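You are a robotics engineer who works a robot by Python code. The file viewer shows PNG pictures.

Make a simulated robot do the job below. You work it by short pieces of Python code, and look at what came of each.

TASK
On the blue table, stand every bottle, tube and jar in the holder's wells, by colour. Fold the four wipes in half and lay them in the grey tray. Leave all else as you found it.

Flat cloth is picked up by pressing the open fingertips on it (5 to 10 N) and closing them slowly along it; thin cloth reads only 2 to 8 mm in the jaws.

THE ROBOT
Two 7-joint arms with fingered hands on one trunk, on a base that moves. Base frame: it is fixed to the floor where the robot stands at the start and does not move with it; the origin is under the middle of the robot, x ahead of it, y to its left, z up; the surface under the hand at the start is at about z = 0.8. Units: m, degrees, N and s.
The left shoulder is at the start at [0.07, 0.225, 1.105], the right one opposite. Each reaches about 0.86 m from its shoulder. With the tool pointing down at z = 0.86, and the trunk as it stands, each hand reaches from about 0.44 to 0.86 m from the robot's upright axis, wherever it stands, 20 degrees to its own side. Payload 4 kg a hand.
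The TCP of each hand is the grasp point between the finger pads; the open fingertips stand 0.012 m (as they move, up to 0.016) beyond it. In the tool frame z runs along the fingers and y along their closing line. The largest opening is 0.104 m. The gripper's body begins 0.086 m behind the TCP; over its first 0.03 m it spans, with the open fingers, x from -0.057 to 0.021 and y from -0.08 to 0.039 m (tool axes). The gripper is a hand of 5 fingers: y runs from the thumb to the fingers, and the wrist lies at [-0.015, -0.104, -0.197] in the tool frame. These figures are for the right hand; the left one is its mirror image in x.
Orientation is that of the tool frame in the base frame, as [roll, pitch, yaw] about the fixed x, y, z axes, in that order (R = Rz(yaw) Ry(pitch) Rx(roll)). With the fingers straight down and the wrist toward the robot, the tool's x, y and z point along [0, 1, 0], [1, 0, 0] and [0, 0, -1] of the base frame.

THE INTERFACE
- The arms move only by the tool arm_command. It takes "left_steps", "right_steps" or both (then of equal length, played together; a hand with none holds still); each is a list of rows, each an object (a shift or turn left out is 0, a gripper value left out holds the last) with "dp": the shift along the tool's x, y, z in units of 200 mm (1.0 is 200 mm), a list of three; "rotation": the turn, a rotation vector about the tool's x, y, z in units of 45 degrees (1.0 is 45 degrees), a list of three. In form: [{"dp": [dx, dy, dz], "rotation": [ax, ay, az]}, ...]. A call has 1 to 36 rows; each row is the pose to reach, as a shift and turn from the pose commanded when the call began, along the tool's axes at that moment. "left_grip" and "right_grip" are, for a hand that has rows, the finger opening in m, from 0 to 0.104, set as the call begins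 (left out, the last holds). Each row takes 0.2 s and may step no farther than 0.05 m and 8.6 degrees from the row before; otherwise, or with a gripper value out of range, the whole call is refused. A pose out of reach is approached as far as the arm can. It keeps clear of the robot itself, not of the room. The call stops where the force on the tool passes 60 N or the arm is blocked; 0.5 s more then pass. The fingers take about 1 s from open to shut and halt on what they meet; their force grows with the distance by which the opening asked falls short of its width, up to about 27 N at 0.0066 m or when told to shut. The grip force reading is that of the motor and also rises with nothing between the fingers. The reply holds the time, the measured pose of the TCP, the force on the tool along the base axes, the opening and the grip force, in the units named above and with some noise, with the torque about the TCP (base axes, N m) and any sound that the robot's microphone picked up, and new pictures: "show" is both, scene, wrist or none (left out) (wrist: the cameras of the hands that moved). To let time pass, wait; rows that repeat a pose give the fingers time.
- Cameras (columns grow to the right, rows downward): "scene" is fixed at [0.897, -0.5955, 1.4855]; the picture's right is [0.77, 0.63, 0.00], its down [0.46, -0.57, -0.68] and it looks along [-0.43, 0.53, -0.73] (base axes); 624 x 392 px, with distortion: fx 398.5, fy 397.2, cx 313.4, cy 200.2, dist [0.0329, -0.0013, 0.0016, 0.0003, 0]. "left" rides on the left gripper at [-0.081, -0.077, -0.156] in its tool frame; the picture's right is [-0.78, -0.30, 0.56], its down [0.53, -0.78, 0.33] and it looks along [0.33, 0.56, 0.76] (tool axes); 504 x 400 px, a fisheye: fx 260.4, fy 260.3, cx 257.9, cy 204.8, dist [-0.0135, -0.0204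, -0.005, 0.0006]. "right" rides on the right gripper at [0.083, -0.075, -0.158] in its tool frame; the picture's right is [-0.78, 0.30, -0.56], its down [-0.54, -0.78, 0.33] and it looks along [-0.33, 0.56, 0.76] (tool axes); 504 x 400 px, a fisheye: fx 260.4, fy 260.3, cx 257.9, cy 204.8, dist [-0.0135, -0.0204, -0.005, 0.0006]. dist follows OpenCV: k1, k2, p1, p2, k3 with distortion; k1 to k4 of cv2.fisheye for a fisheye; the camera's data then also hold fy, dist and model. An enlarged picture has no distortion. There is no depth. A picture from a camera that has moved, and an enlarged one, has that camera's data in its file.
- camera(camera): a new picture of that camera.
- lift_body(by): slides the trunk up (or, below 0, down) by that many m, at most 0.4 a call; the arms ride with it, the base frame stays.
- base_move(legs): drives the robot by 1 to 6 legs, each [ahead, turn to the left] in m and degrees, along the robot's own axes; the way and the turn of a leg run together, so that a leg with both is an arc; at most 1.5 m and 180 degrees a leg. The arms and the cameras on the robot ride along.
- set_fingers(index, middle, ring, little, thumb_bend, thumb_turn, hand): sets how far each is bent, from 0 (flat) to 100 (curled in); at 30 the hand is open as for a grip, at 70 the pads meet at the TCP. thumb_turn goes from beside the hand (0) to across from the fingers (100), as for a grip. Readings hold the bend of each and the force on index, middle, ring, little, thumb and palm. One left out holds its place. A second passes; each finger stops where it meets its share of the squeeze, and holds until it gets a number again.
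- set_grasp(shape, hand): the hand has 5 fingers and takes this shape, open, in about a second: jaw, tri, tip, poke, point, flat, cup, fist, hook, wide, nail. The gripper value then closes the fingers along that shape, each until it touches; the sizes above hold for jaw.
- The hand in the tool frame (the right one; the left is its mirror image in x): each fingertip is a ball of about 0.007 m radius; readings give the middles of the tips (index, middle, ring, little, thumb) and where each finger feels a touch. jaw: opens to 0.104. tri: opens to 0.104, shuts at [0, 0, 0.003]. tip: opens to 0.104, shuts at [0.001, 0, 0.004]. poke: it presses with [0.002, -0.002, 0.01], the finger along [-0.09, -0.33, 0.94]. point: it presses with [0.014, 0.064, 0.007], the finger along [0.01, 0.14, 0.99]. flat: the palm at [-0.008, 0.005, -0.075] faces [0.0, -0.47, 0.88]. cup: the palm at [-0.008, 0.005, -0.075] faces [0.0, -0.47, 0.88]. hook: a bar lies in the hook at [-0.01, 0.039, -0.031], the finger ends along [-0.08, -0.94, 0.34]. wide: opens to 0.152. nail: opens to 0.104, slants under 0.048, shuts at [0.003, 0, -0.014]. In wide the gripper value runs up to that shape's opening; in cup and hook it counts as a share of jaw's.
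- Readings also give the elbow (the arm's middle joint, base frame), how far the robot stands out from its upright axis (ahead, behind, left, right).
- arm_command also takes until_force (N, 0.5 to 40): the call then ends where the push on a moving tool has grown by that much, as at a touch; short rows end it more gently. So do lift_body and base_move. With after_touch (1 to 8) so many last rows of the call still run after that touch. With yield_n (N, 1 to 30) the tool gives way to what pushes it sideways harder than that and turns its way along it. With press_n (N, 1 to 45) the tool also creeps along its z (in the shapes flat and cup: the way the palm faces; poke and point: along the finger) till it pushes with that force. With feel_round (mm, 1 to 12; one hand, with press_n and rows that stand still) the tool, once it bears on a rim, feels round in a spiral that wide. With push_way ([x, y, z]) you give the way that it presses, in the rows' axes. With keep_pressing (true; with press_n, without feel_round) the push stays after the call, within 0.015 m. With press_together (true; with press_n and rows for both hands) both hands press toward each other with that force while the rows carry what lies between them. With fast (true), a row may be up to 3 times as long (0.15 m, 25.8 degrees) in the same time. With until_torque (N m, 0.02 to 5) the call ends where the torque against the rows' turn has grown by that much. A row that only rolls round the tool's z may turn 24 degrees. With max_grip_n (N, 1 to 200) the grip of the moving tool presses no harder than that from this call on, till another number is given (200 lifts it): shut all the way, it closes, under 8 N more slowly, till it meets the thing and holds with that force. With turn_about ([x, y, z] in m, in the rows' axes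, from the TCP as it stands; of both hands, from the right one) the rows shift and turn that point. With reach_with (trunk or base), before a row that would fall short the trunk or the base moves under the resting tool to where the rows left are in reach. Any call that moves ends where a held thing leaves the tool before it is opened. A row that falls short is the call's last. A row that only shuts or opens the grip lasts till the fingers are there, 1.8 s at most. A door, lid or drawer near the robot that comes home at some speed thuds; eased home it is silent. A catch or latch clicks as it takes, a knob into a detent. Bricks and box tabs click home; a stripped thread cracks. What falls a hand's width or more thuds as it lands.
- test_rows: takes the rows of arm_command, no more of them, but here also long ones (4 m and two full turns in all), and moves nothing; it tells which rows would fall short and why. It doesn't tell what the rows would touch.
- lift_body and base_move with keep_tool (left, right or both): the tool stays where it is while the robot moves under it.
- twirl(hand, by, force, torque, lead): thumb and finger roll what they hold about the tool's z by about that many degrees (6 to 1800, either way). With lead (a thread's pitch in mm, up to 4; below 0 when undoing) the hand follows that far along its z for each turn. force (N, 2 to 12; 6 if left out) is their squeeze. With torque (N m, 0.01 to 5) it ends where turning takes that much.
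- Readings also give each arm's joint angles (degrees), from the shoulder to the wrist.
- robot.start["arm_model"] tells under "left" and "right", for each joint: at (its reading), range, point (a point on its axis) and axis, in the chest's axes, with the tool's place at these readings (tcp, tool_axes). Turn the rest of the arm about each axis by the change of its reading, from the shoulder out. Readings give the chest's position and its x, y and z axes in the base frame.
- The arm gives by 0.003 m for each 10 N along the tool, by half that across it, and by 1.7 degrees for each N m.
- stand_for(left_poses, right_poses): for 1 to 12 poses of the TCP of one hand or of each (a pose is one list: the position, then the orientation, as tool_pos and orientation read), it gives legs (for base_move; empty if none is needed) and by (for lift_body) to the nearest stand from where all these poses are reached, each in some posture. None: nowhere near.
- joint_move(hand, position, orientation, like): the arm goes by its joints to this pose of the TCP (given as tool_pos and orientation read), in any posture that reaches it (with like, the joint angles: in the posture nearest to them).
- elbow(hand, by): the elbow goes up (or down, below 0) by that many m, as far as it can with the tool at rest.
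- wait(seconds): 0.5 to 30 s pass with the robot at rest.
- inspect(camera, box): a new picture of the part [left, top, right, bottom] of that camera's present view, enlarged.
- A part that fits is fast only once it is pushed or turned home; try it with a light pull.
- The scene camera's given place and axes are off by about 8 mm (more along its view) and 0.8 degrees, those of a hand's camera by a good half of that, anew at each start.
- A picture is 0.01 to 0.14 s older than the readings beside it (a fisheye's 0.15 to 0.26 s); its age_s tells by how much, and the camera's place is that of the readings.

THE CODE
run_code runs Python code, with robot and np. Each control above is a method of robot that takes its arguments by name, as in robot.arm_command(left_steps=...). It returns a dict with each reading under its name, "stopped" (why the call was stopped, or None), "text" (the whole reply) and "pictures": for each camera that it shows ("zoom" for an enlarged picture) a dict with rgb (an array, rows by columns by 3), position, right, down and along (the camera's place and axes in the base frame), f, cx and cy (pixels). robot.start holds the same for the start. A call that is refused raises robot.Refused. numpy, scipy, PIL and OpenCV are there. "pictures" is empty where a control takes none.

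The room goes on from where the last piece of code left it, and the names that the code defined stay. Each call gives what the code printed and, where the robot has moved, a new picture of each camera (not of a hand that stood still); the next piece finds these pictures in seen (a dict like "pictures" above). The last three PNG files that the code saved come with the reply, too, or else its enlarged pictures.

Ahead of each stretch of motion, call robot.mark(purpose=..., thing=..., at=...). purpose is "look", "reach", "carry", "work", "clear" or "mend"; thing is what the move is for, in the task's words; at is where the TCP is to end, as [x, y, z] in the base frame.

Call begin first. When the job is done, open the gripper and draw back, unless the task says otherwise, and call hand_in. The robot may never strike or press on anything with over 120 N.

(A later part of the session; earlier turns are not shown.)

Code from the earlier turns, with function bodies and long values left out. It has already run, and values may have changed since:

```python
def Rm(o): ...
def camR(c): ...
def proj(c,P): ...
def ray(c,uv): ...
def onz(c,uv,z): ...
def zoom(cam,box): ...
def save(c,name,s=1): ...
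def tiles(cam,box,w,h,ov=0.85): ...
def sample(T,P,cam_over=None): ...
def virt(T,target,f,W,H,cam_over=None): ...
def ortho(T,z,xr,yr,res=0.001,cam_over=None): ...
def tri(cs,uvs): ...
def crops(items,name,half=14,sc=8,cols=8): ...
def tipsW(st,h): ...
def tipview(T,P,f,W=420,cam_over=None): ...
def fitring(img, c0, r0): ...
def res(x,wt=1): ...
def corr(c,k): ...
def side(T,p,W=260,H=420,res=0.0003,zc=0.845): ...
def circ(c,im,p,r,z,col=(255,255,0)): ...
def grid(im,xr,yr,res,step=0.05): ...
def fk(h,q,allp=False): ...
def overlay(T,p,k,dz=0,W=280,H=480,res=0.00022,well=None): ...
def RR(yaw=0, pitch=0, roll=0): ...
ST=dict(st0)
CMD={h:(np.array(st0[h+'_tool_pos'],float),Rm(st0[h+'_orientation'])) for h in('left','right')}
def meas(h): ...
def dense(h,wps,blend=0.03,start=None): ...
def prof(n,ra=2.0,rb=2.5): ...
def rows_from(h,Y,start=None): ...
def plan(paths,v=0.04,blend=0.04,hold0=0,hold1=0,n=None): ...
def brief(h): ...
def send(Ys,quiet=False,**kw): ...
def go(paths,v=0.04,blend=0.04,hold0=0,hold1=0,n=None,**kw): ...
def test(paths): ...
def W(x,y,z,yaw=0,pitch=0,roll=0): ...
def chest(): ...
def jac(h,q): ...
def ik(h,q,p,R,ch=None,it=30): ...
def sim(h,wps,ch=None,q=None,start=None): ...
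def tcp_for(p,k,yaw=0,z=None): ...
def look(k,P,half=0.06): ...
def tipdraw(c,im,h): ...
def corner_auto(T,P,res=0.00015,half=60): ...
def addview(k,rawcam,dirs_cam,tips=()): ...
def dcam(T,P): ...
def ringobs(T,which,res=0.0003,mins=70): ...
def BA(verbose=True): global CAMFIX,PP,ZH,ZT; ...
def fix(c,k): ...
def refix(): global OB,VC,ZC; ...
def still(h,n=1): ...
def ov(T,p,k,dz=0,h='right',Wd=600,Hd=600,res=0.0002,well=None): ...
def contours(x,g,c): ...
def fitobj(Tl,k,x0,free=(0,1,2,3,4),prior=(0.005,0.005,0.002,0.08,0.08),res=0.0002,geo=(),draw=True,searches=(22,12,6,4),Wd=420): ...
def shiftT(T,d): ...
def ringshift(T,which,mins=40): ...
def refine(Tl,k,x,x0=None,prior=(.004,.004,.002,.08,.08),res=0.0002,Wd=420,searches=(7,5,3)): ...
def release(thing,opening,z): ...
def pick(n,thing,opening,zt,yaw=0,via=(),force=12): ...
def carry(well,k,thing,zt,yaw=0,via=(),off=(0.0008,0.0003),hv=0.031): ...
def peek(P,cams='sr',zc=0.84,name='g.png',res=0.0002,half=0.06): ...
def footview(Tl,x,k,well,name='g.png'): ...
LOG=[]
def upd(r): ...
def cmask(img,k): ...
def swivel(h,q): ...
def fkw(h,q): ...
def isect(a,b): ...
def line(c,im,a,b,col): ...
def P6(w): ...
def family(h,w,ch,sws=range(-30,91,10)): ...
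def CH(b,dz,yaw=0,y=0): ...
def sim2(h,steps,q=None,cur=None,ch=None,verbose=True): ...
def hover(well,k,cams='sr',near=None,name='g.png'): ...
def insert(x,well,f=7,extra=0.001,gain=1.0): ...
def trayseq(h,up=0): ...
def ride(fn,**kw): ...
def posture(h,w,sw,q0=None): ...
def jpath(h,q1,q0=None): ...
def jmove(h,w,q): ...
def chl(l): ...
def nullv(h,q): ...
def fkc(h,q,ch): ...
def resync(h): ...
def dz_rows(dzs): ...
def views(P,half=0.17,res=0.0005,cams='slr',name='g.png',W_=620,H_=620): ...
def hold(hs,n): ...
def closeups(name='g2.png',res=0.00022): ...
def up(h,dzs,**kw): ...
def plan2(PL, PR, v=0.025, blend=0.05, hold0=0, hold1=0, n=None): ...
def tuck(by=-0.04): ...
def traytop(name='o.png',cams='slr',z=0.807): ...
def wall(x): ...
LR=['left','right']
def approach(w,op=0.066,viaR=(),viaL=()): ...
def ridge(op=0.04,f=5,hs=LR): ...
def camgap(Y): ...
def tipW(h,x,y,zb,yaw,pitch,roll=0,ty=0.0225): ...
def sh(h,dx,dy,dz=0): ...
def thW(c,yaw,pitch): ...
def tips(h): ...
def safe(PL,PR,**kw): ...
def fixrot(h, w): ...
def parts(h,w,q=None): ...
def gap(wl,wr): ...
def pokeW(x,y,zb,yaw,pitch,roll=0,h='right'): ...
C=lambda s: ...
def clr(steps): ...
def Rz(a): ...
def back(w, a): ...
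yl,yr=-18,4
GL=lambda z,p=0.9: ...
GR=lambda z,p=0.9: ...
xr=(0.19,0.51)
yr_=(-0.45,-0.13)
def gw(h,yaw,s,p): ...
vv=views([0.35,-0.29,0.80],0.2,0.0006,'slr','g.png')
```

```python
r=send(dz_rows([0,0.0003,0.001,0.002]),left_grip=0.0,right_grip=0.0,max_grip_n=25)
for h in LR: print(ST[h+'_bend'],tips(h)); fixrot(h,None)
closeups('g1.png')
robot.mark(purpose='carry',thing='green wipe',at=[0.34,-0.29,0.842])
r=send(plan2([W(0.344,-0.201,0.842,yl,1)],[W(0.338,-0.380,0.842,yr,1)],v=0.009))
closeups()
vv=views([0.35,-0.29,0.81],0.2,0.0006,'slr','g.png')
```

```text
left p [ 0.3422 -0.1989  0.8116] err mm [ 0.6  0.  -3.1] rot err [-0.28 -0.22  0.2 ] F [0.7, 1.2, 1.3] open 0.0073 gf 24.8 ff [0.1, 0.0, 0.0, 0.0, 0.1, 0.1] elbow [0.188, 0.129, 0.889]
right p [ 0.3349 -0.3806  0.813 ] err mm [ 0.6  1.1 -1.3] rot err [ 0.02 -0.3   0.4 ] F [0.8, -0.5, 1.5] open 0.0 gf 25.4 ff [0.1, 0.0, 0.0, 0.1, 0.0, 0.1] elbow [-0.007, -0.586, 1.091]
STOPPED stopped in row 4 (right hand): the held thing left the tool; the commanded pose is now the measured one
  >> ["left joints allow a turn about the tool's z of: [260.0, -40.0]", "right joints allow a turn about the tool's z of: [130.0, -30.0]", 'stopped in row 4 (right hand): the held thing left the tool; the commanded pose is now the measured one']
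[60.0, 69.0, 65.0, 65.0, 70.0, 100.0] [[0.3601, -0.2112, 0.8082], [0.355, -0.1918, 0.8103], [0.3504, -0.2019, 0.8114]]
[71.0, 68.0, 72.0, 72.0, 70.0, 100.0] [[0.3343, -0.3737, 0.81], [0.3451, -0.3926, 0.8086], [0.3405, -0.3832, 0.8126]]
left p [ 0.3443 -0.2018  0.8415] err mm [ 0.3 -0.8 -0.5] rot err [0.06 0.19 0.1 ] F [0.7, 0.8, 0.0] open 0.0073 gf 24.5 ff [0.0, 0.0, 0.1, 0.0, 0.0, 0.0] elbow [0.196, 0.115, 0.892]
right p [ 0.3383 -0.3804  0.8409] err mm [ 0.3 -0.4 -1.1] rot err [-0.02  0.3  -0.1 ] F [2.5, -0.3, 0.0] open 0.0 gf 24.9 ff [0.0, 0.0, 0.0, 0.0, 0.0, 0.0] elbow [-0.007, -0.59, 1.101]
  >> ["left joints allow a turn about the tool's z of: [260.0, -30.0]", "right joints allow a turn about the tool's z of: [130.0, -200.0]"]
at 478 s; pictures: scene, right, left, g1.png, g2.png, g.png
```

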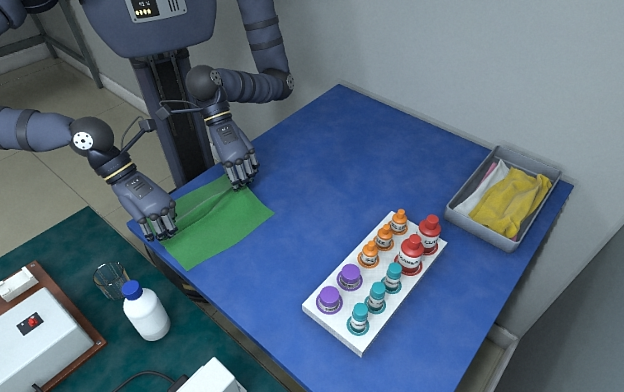

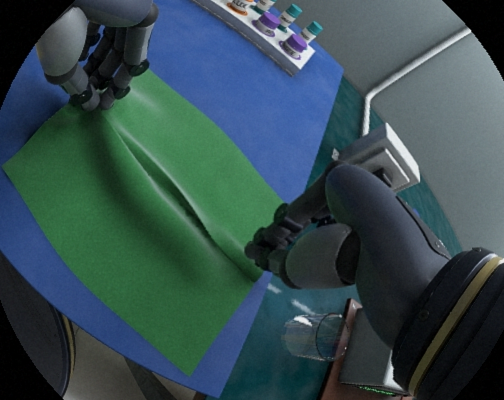

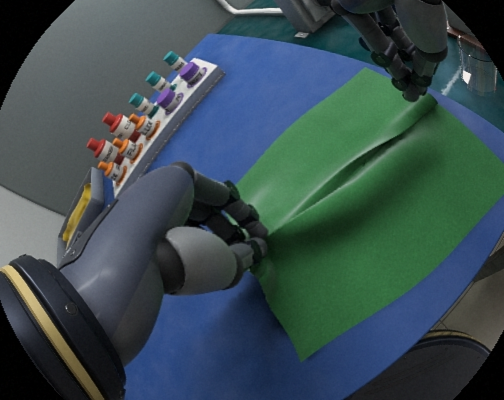

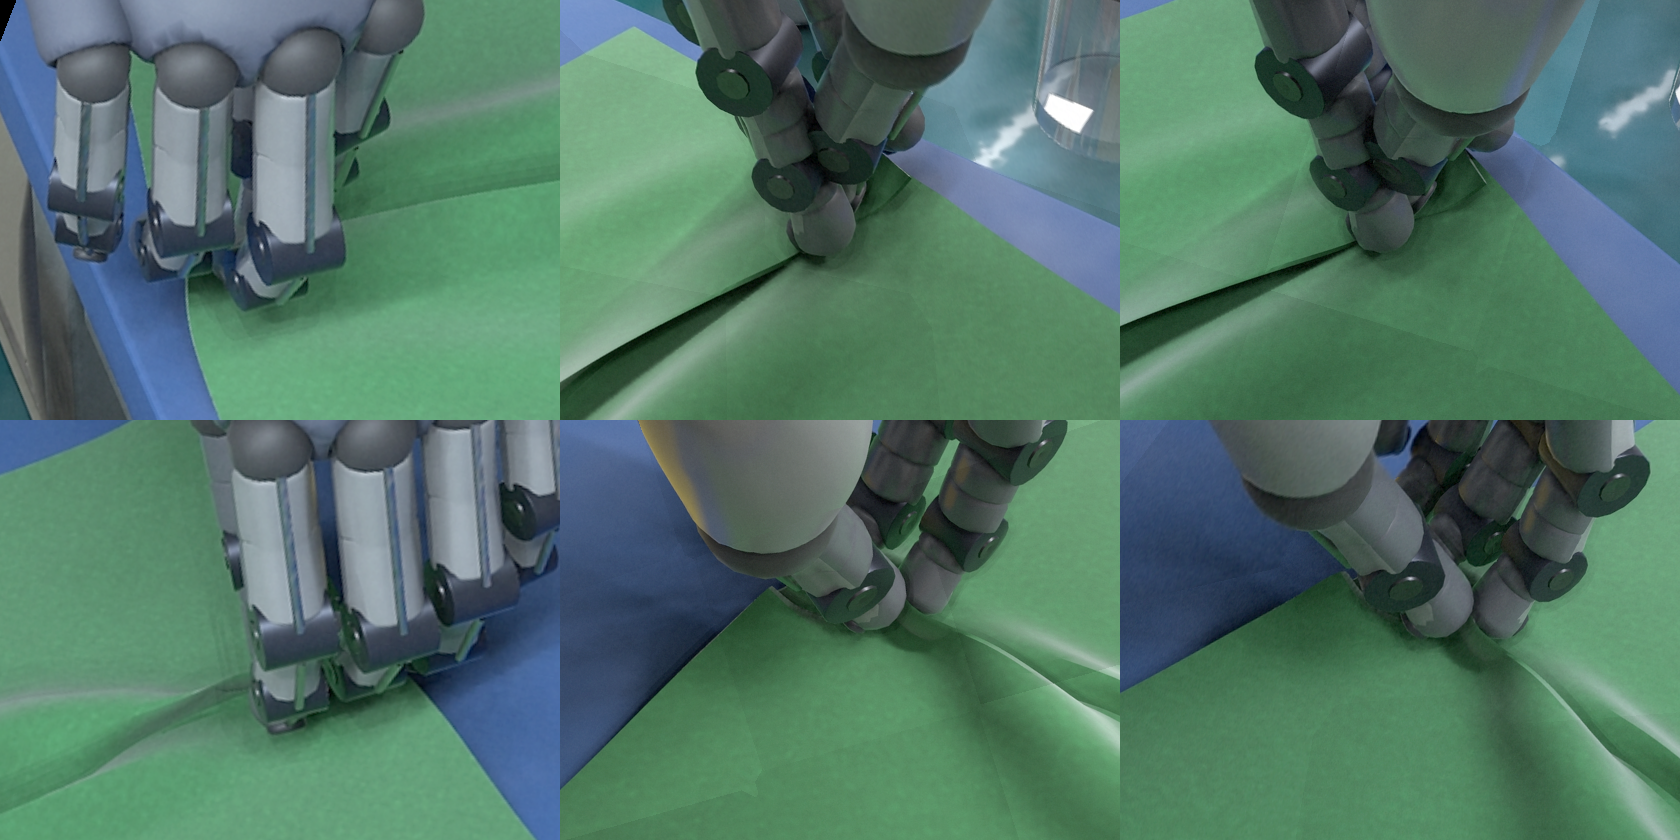

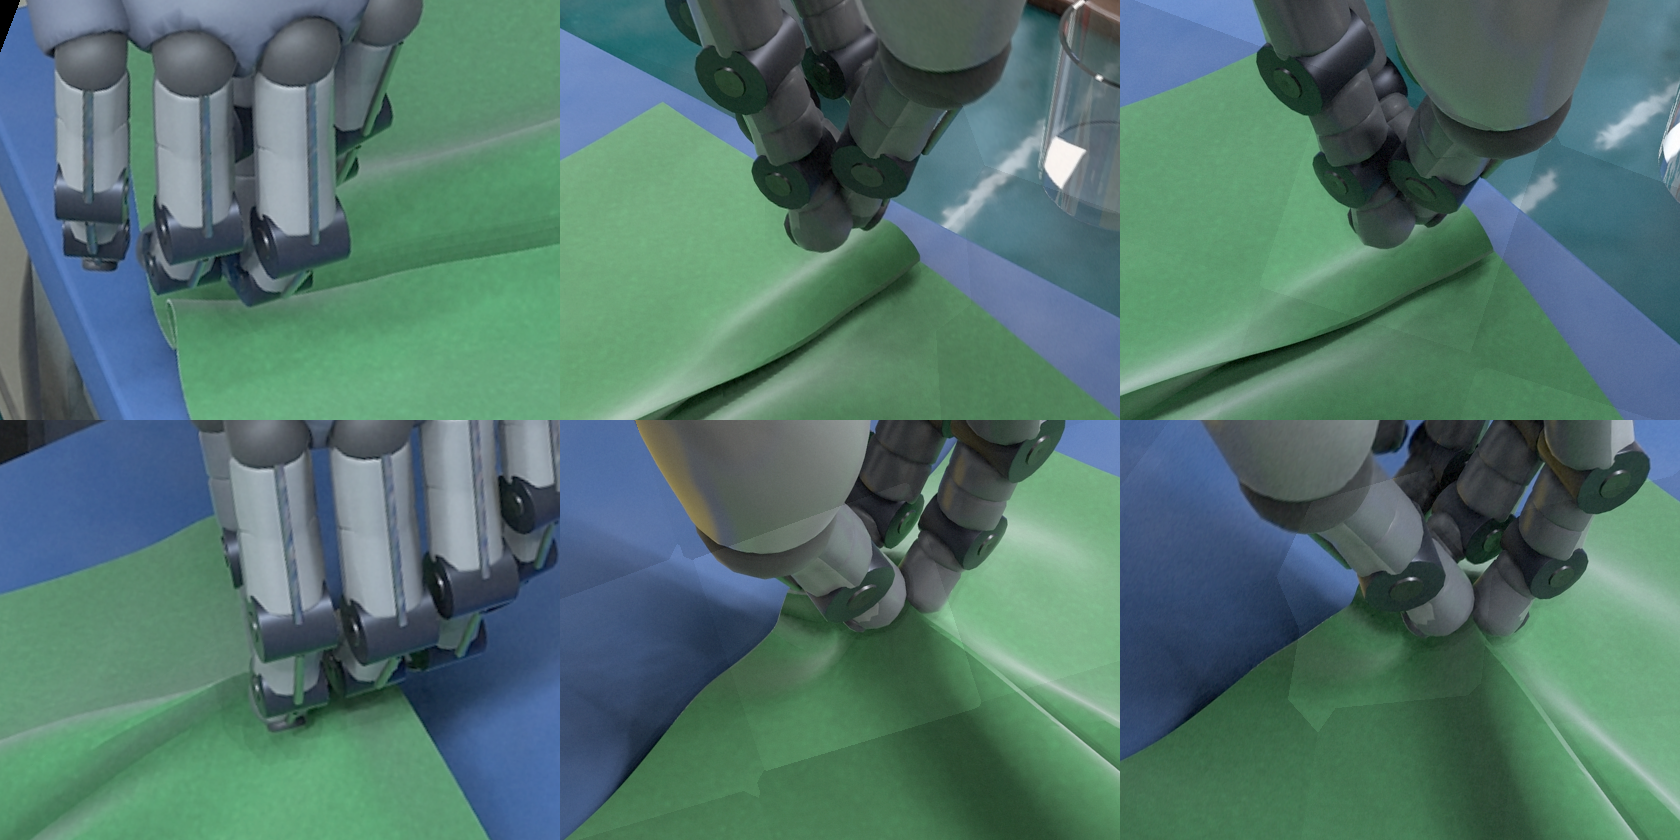

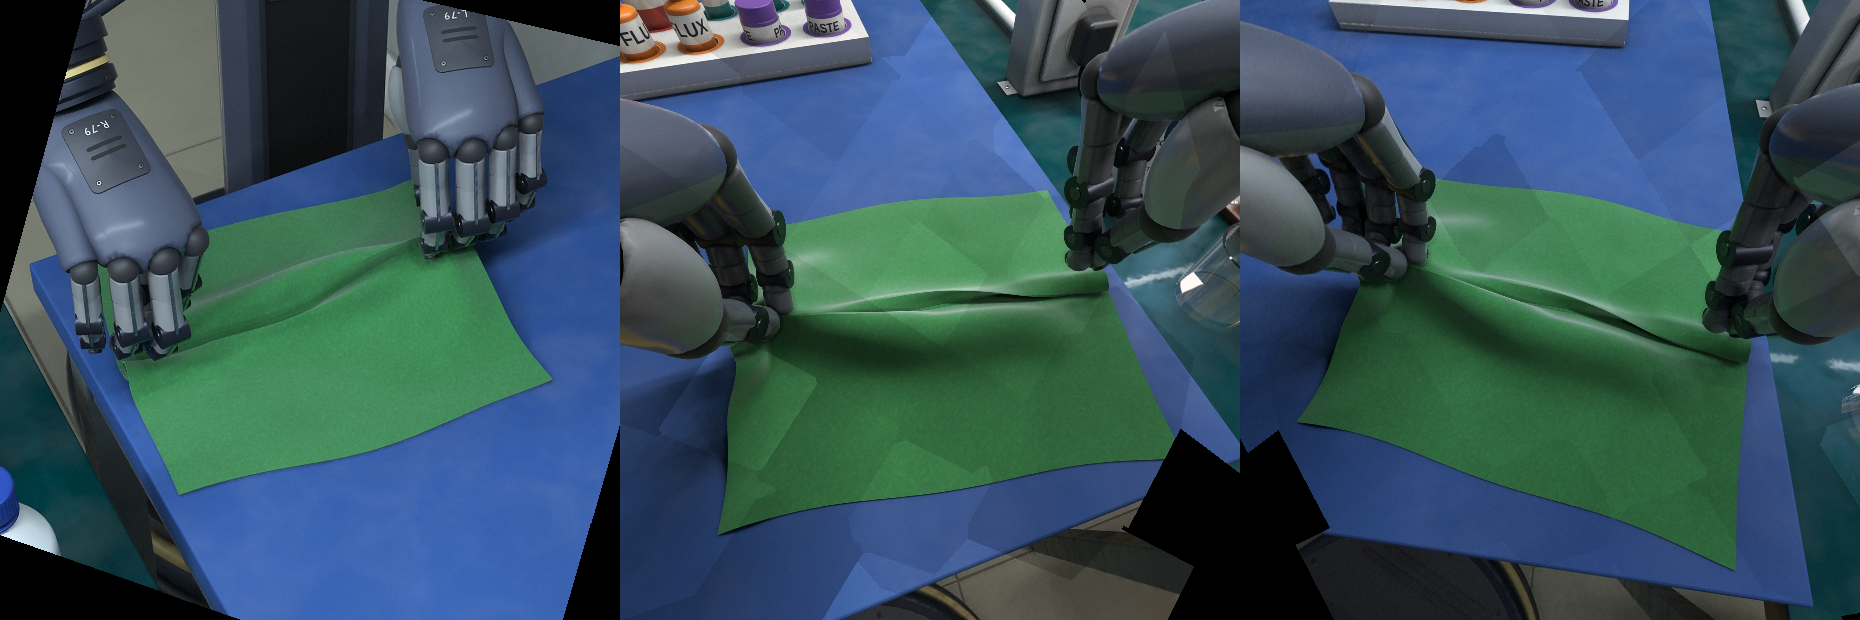

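```python
vv=views([0.335,-0.39,0.81],0.06,0.00016,'slr','g.png')
save(np.hstack([(255*(vv[c][1]['rgb']/255.)**0.7).astype(np.uint8) for c in 'slr']),'g.png')
v2=views([0.35,-0.29,0.80],0.2,0.0006,'slr','g1.png')
save(np.hstack([grid(ortho(v2[c][0],0.801,xr,yr_,0.00052),xr,yr_,0.00052) for c in 'slr']),'o.png')
```

```text
at 478 s; pictures: g.png, g1.png, o.png
```

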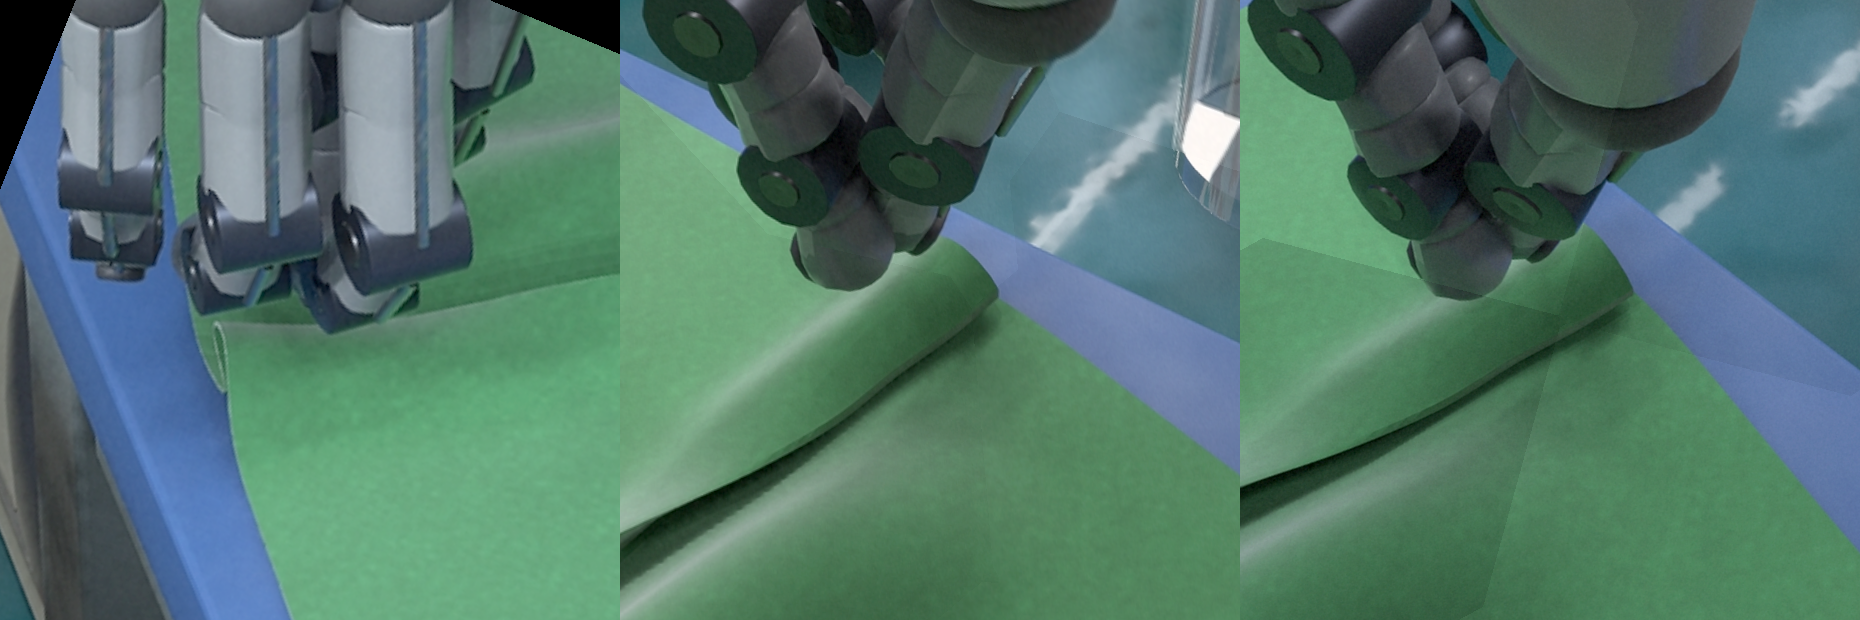

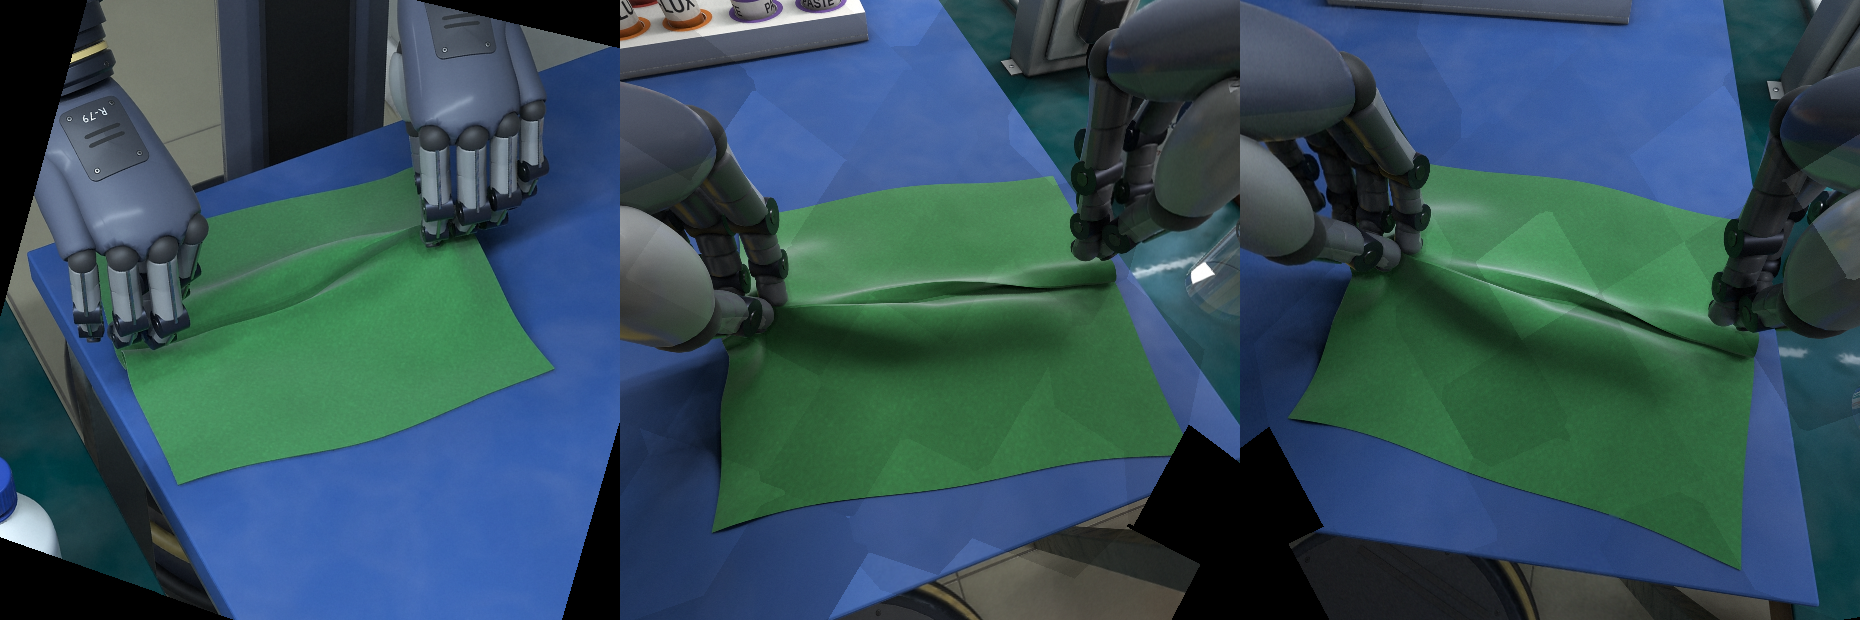

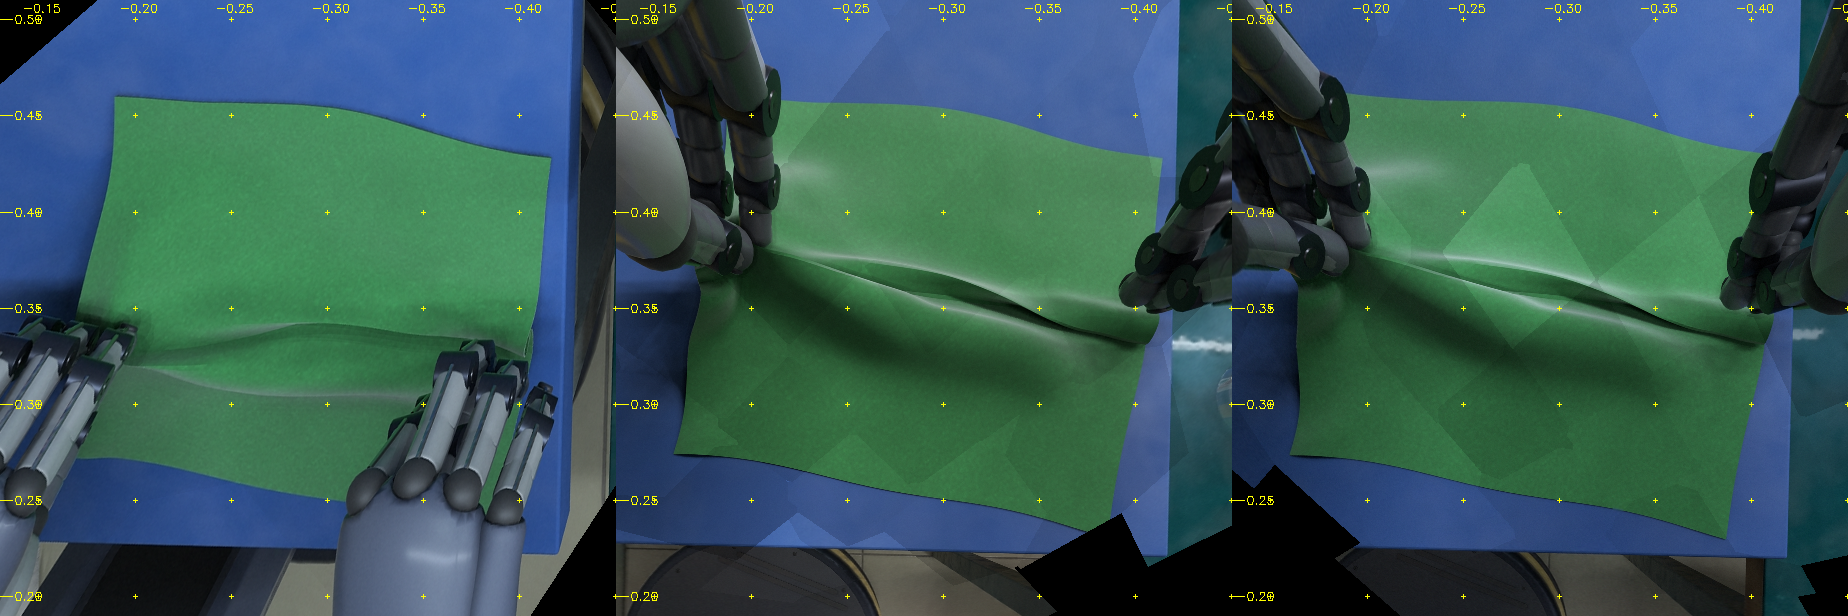

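```python
robot.mark(purpose='mend',thing='green wipe',at=[0.338,-0.378,0.812])
fixrot('right',None)
r=go({'right':[W(0.329,-0.378,0.828,yr,0.6),W(0.3285,-0.378,0.8135,yr,0.6)]},v=0.011,blend=0.015,hold0=1,right_grip=0.027)
r=go({'right':[W(0.3285,-0.378,0.8122,yr,0.6)]},n=1,hold1=3,press_n=4.5); resync('right'); print(tips('right'))
closeups()
```

```text
right p [ 0.3286 -0.3785  0.8138] err mm [ 0.1 -0.5  0.3] rot err [ 0.01 -0.1  -0.1 ] F [2.0, 0.3, 0.6] open 0.0271 gf 0.0 ff [0.0, 0.0, 0.0, 0.0, 0.1, 0.0] elbow [-0.013, -0.587, 1.088]
  >> ["right joints allow a turn about the tool's z of: [130.0, -30.0]"]
right p [ 0.3288 -0.3773  0.8127] err mm [0.3 0.7 0.5] rot err [-0.09 -0.11 -0.1 ] F [1.8, -0.7, 5.7] open 0.0251 gf 0.1 ff [0.1, 0.0, 0.0, 0.0, 0.1, 0.0] elbow [-0.012, -0.586, 1.087]
  >> ["right joints allow a turn about the tool's z of: [130.0, -30.0]"]
[[0.3501, -0.3705, 0.8094], [0.3505, -0.3866, 0.8088], [0.3083, -0.3792, 0.8097]]
at 481 s; pictures: scene, right, g2.png
```

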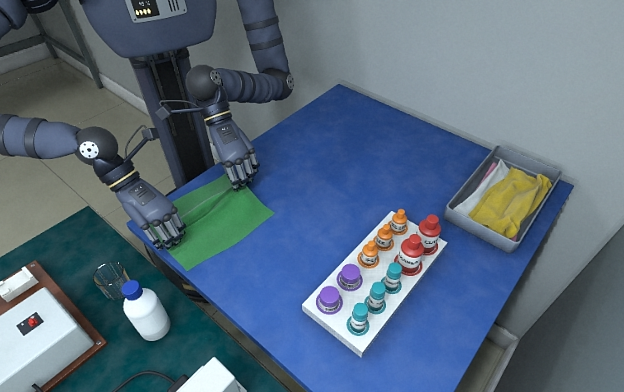

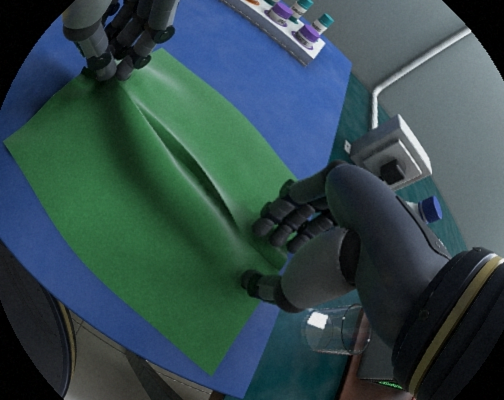

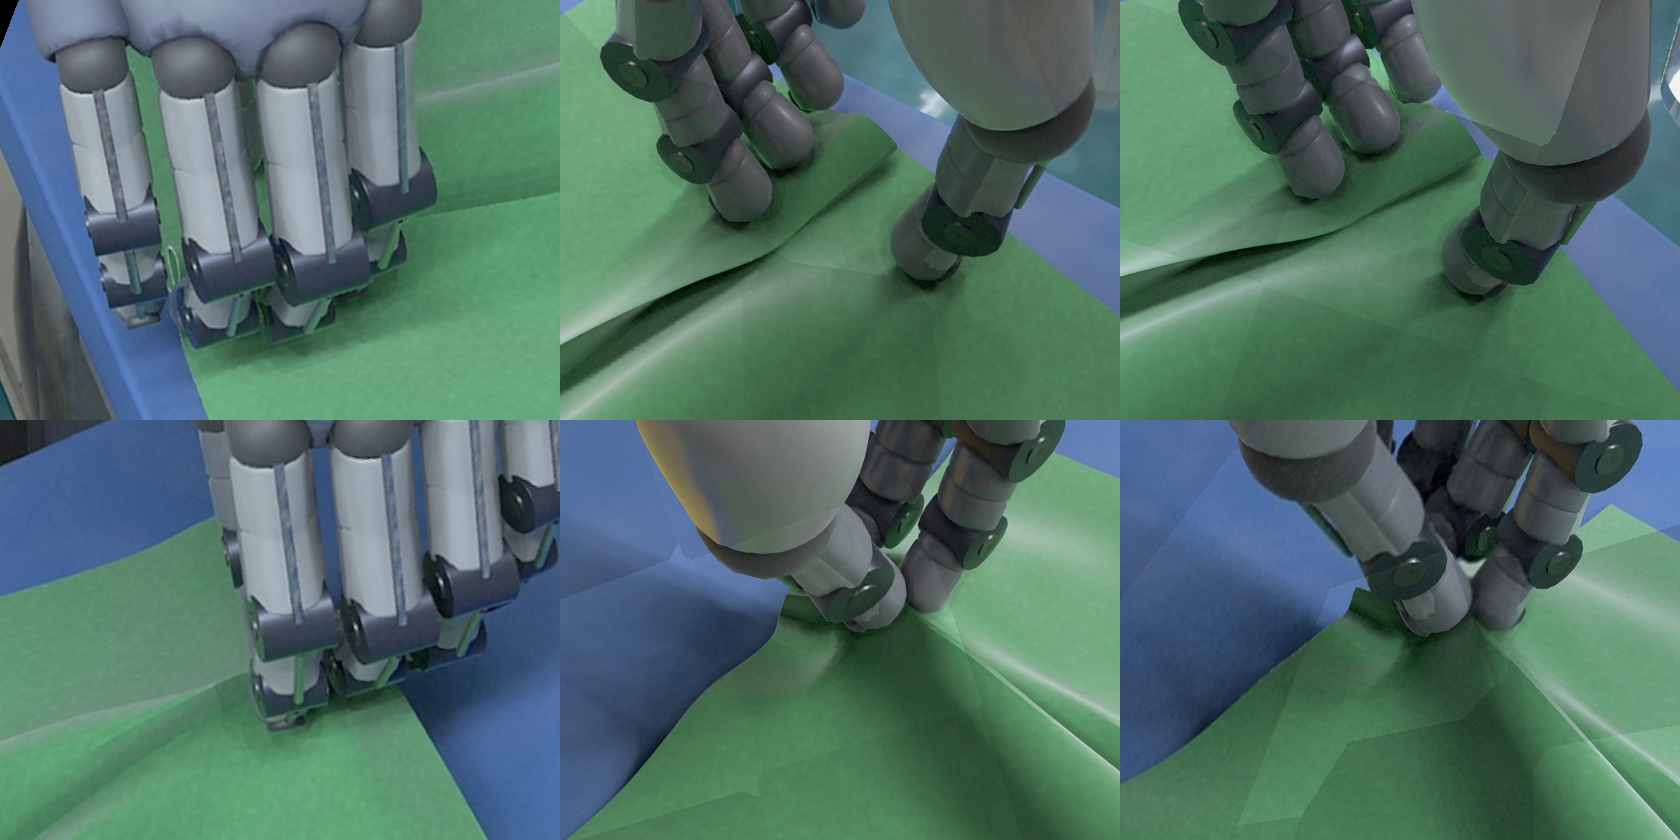

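```python
r=go({'right':[(CMD['right'][0],RR(yr,1.8))]},n=1)
r=upd(robot.set_fingers(thumb_bend=72,hand='right')); brief('right'); print(r['stopped'],ST['right_bend'],tips('right'))
closeups()
```

```text
right p [ 0.3285 -0.3782  0.8129] err mm [-0.3 -0.9  0.2] rot err [-0.01  0.2  -0.1 ] F [1.2, -0.6, 4.2] open 0.0264 gf 0.1 ff [0.0, 0.0, 0.0, 0.1, 0.1, 0.1] elbow [-0.016, -0.587, 1.087]
  >> ["right joints allow a turn about the tool's z of: [130.0, -30.0]"]
right p [ 0.3285 -0.378   0.8115] err mm [-0.3 -0.7 -1.2] rot err [ 0.11 -0.09 -0.1 ] F [0.9, 0.1, 2.5] open 0.0083 gf 0.0 ff [0.0, 0.1, 0.0, 0.0, 0.1, 0.1] elbow [-0.016, -0.587, 1.086]
None [60.0, 60.0, 60.0, 60.0, 74.0, 100.0] [[0.347, -0.3705, 0.8087], [0.3493, -0.3878, 0.8083], [0.3251, -0.3753, 0.8087]]
at 483 s; pictures: scene, right, g2.png
```

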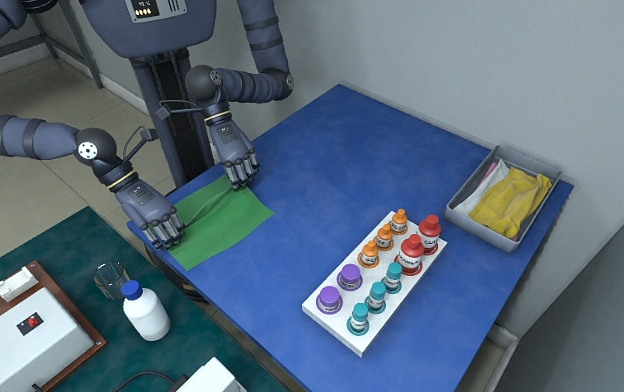

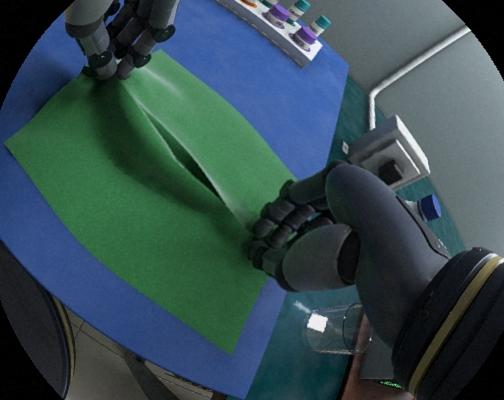

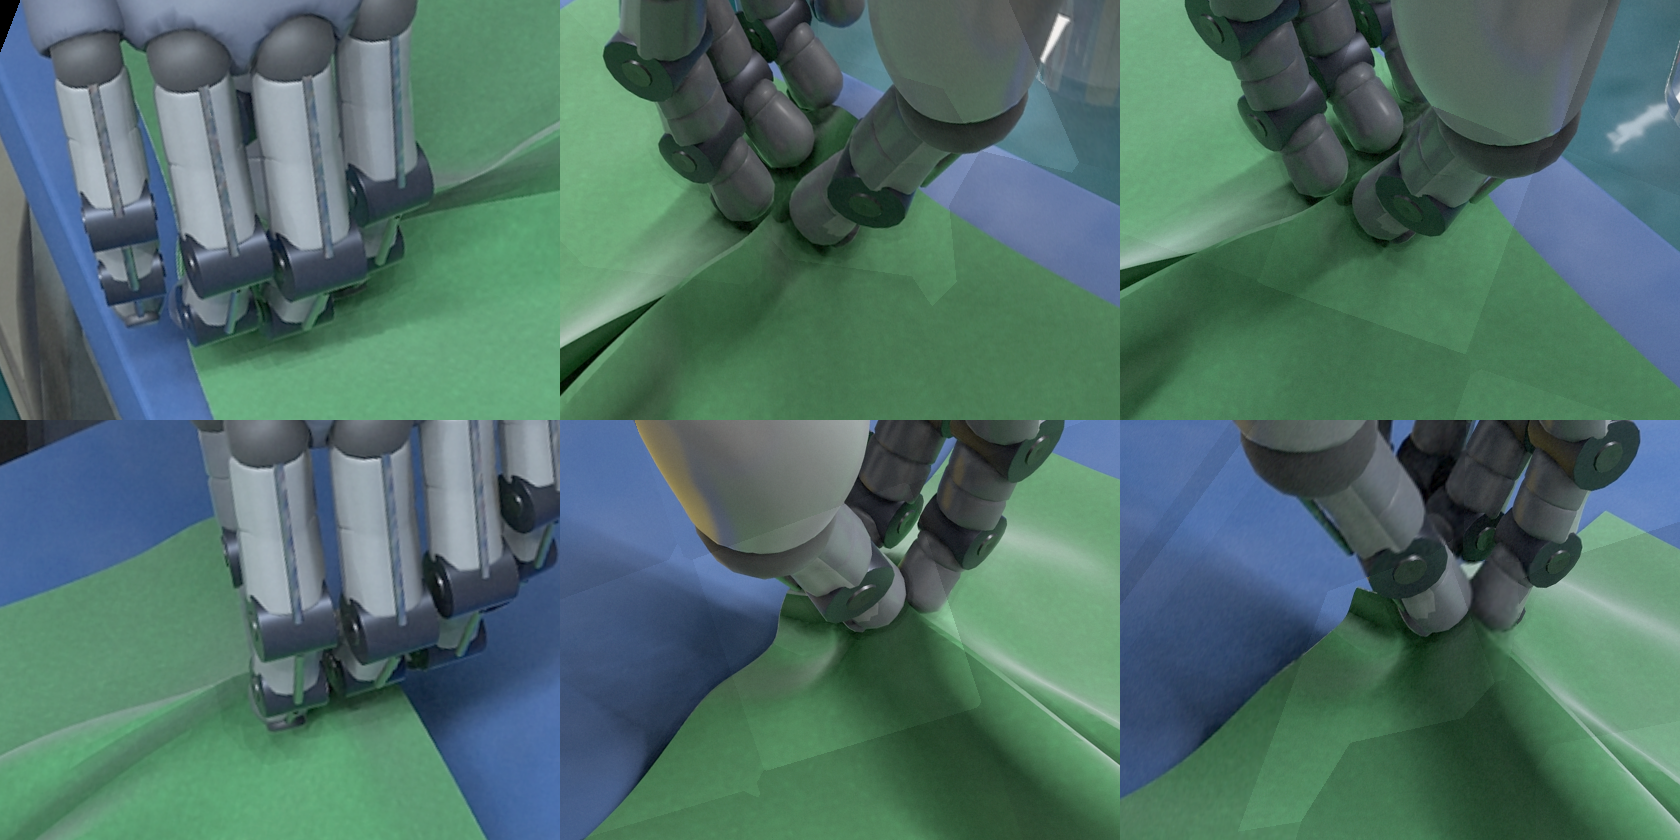

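```python
vv=views([0.337,-0.38,0.808],0.04,0.0001,'lr','g.png',W_=800,H_=700)
save(np.hstack([(255*np.clip(vv[c][1]['rgb']/150.,0,1)**0.6).astype(np.uint8) for c in 'lr']),'g.png')
```

```text
at 483 s; pictures: g.png
```

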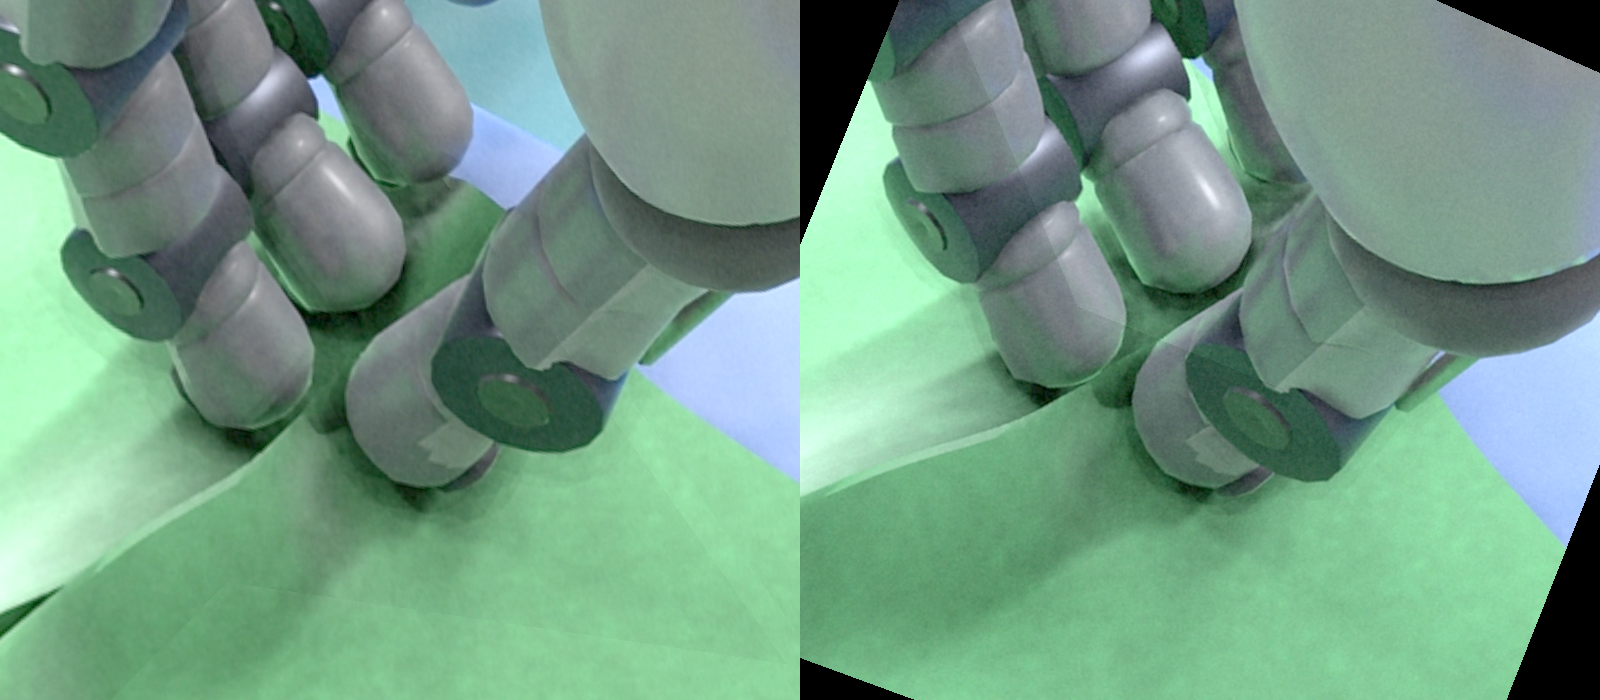

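```python
r=go({'right':[sh('right',0,0,-0.0008)]},n=1)
r=go({'right':[sh('right',0.005,0.0003,0)]},n=3,hold1=1,right_grip=0.0,max_grip_n=7.5); print(ST['right_bend'],tips('right'))
vv=views([0.34,-0.38,0.808],0.04,0.0001,'lr','g.png',W_=800,H_=700)
save(np.hstack([(255*np.clip(vv[c][1]['rgb']/150.,0,1)**0.6).astype(np.uint8) for c in 'lr']),'g.png')
closeups()
```

```text
right p [ 0.3286 -0.378   0.8114] err mm [-0.2 -0.7 -0.5] rot err [ 0.11 -0.09 -0.1 ] F [1.2, 0.0, 4.8] open 0.0089 gf 0.1 ff [0.0, 0.1, 0.0, 0.0, 0.1, 0.0] elbow [-0.017, -0.587, 1.086]
  >> ["right joints allow a turn about the tool's z of: [130.0, -30.0]"]
right p [ 0.3354 -0.3759  0.8134] err mm [1.6 1.1 1.5] rot err [ 0.23 -0.38  0.2 ] F [4.1, 1.6, 6.2] open 0.0 gf 8.1 ff [0.0, 0.0, 0.0, 0.0, 0.1, 0.1] elbow [-0.012, -0.585, 1.085]
  >> ["right joints allow a turn about the tool's z of: [130.0, -30.0]"]
[67.0, 70.0, 71.0, 71.0, 70.0, 100.0] [[0.3407, -0.3694, 0.8084], [0.3416, -0.3867, 0.8094], [0.3266, -0.3752, 0.8083]]
at 485 s; pictures: scene, right, g.png, g2.png
```

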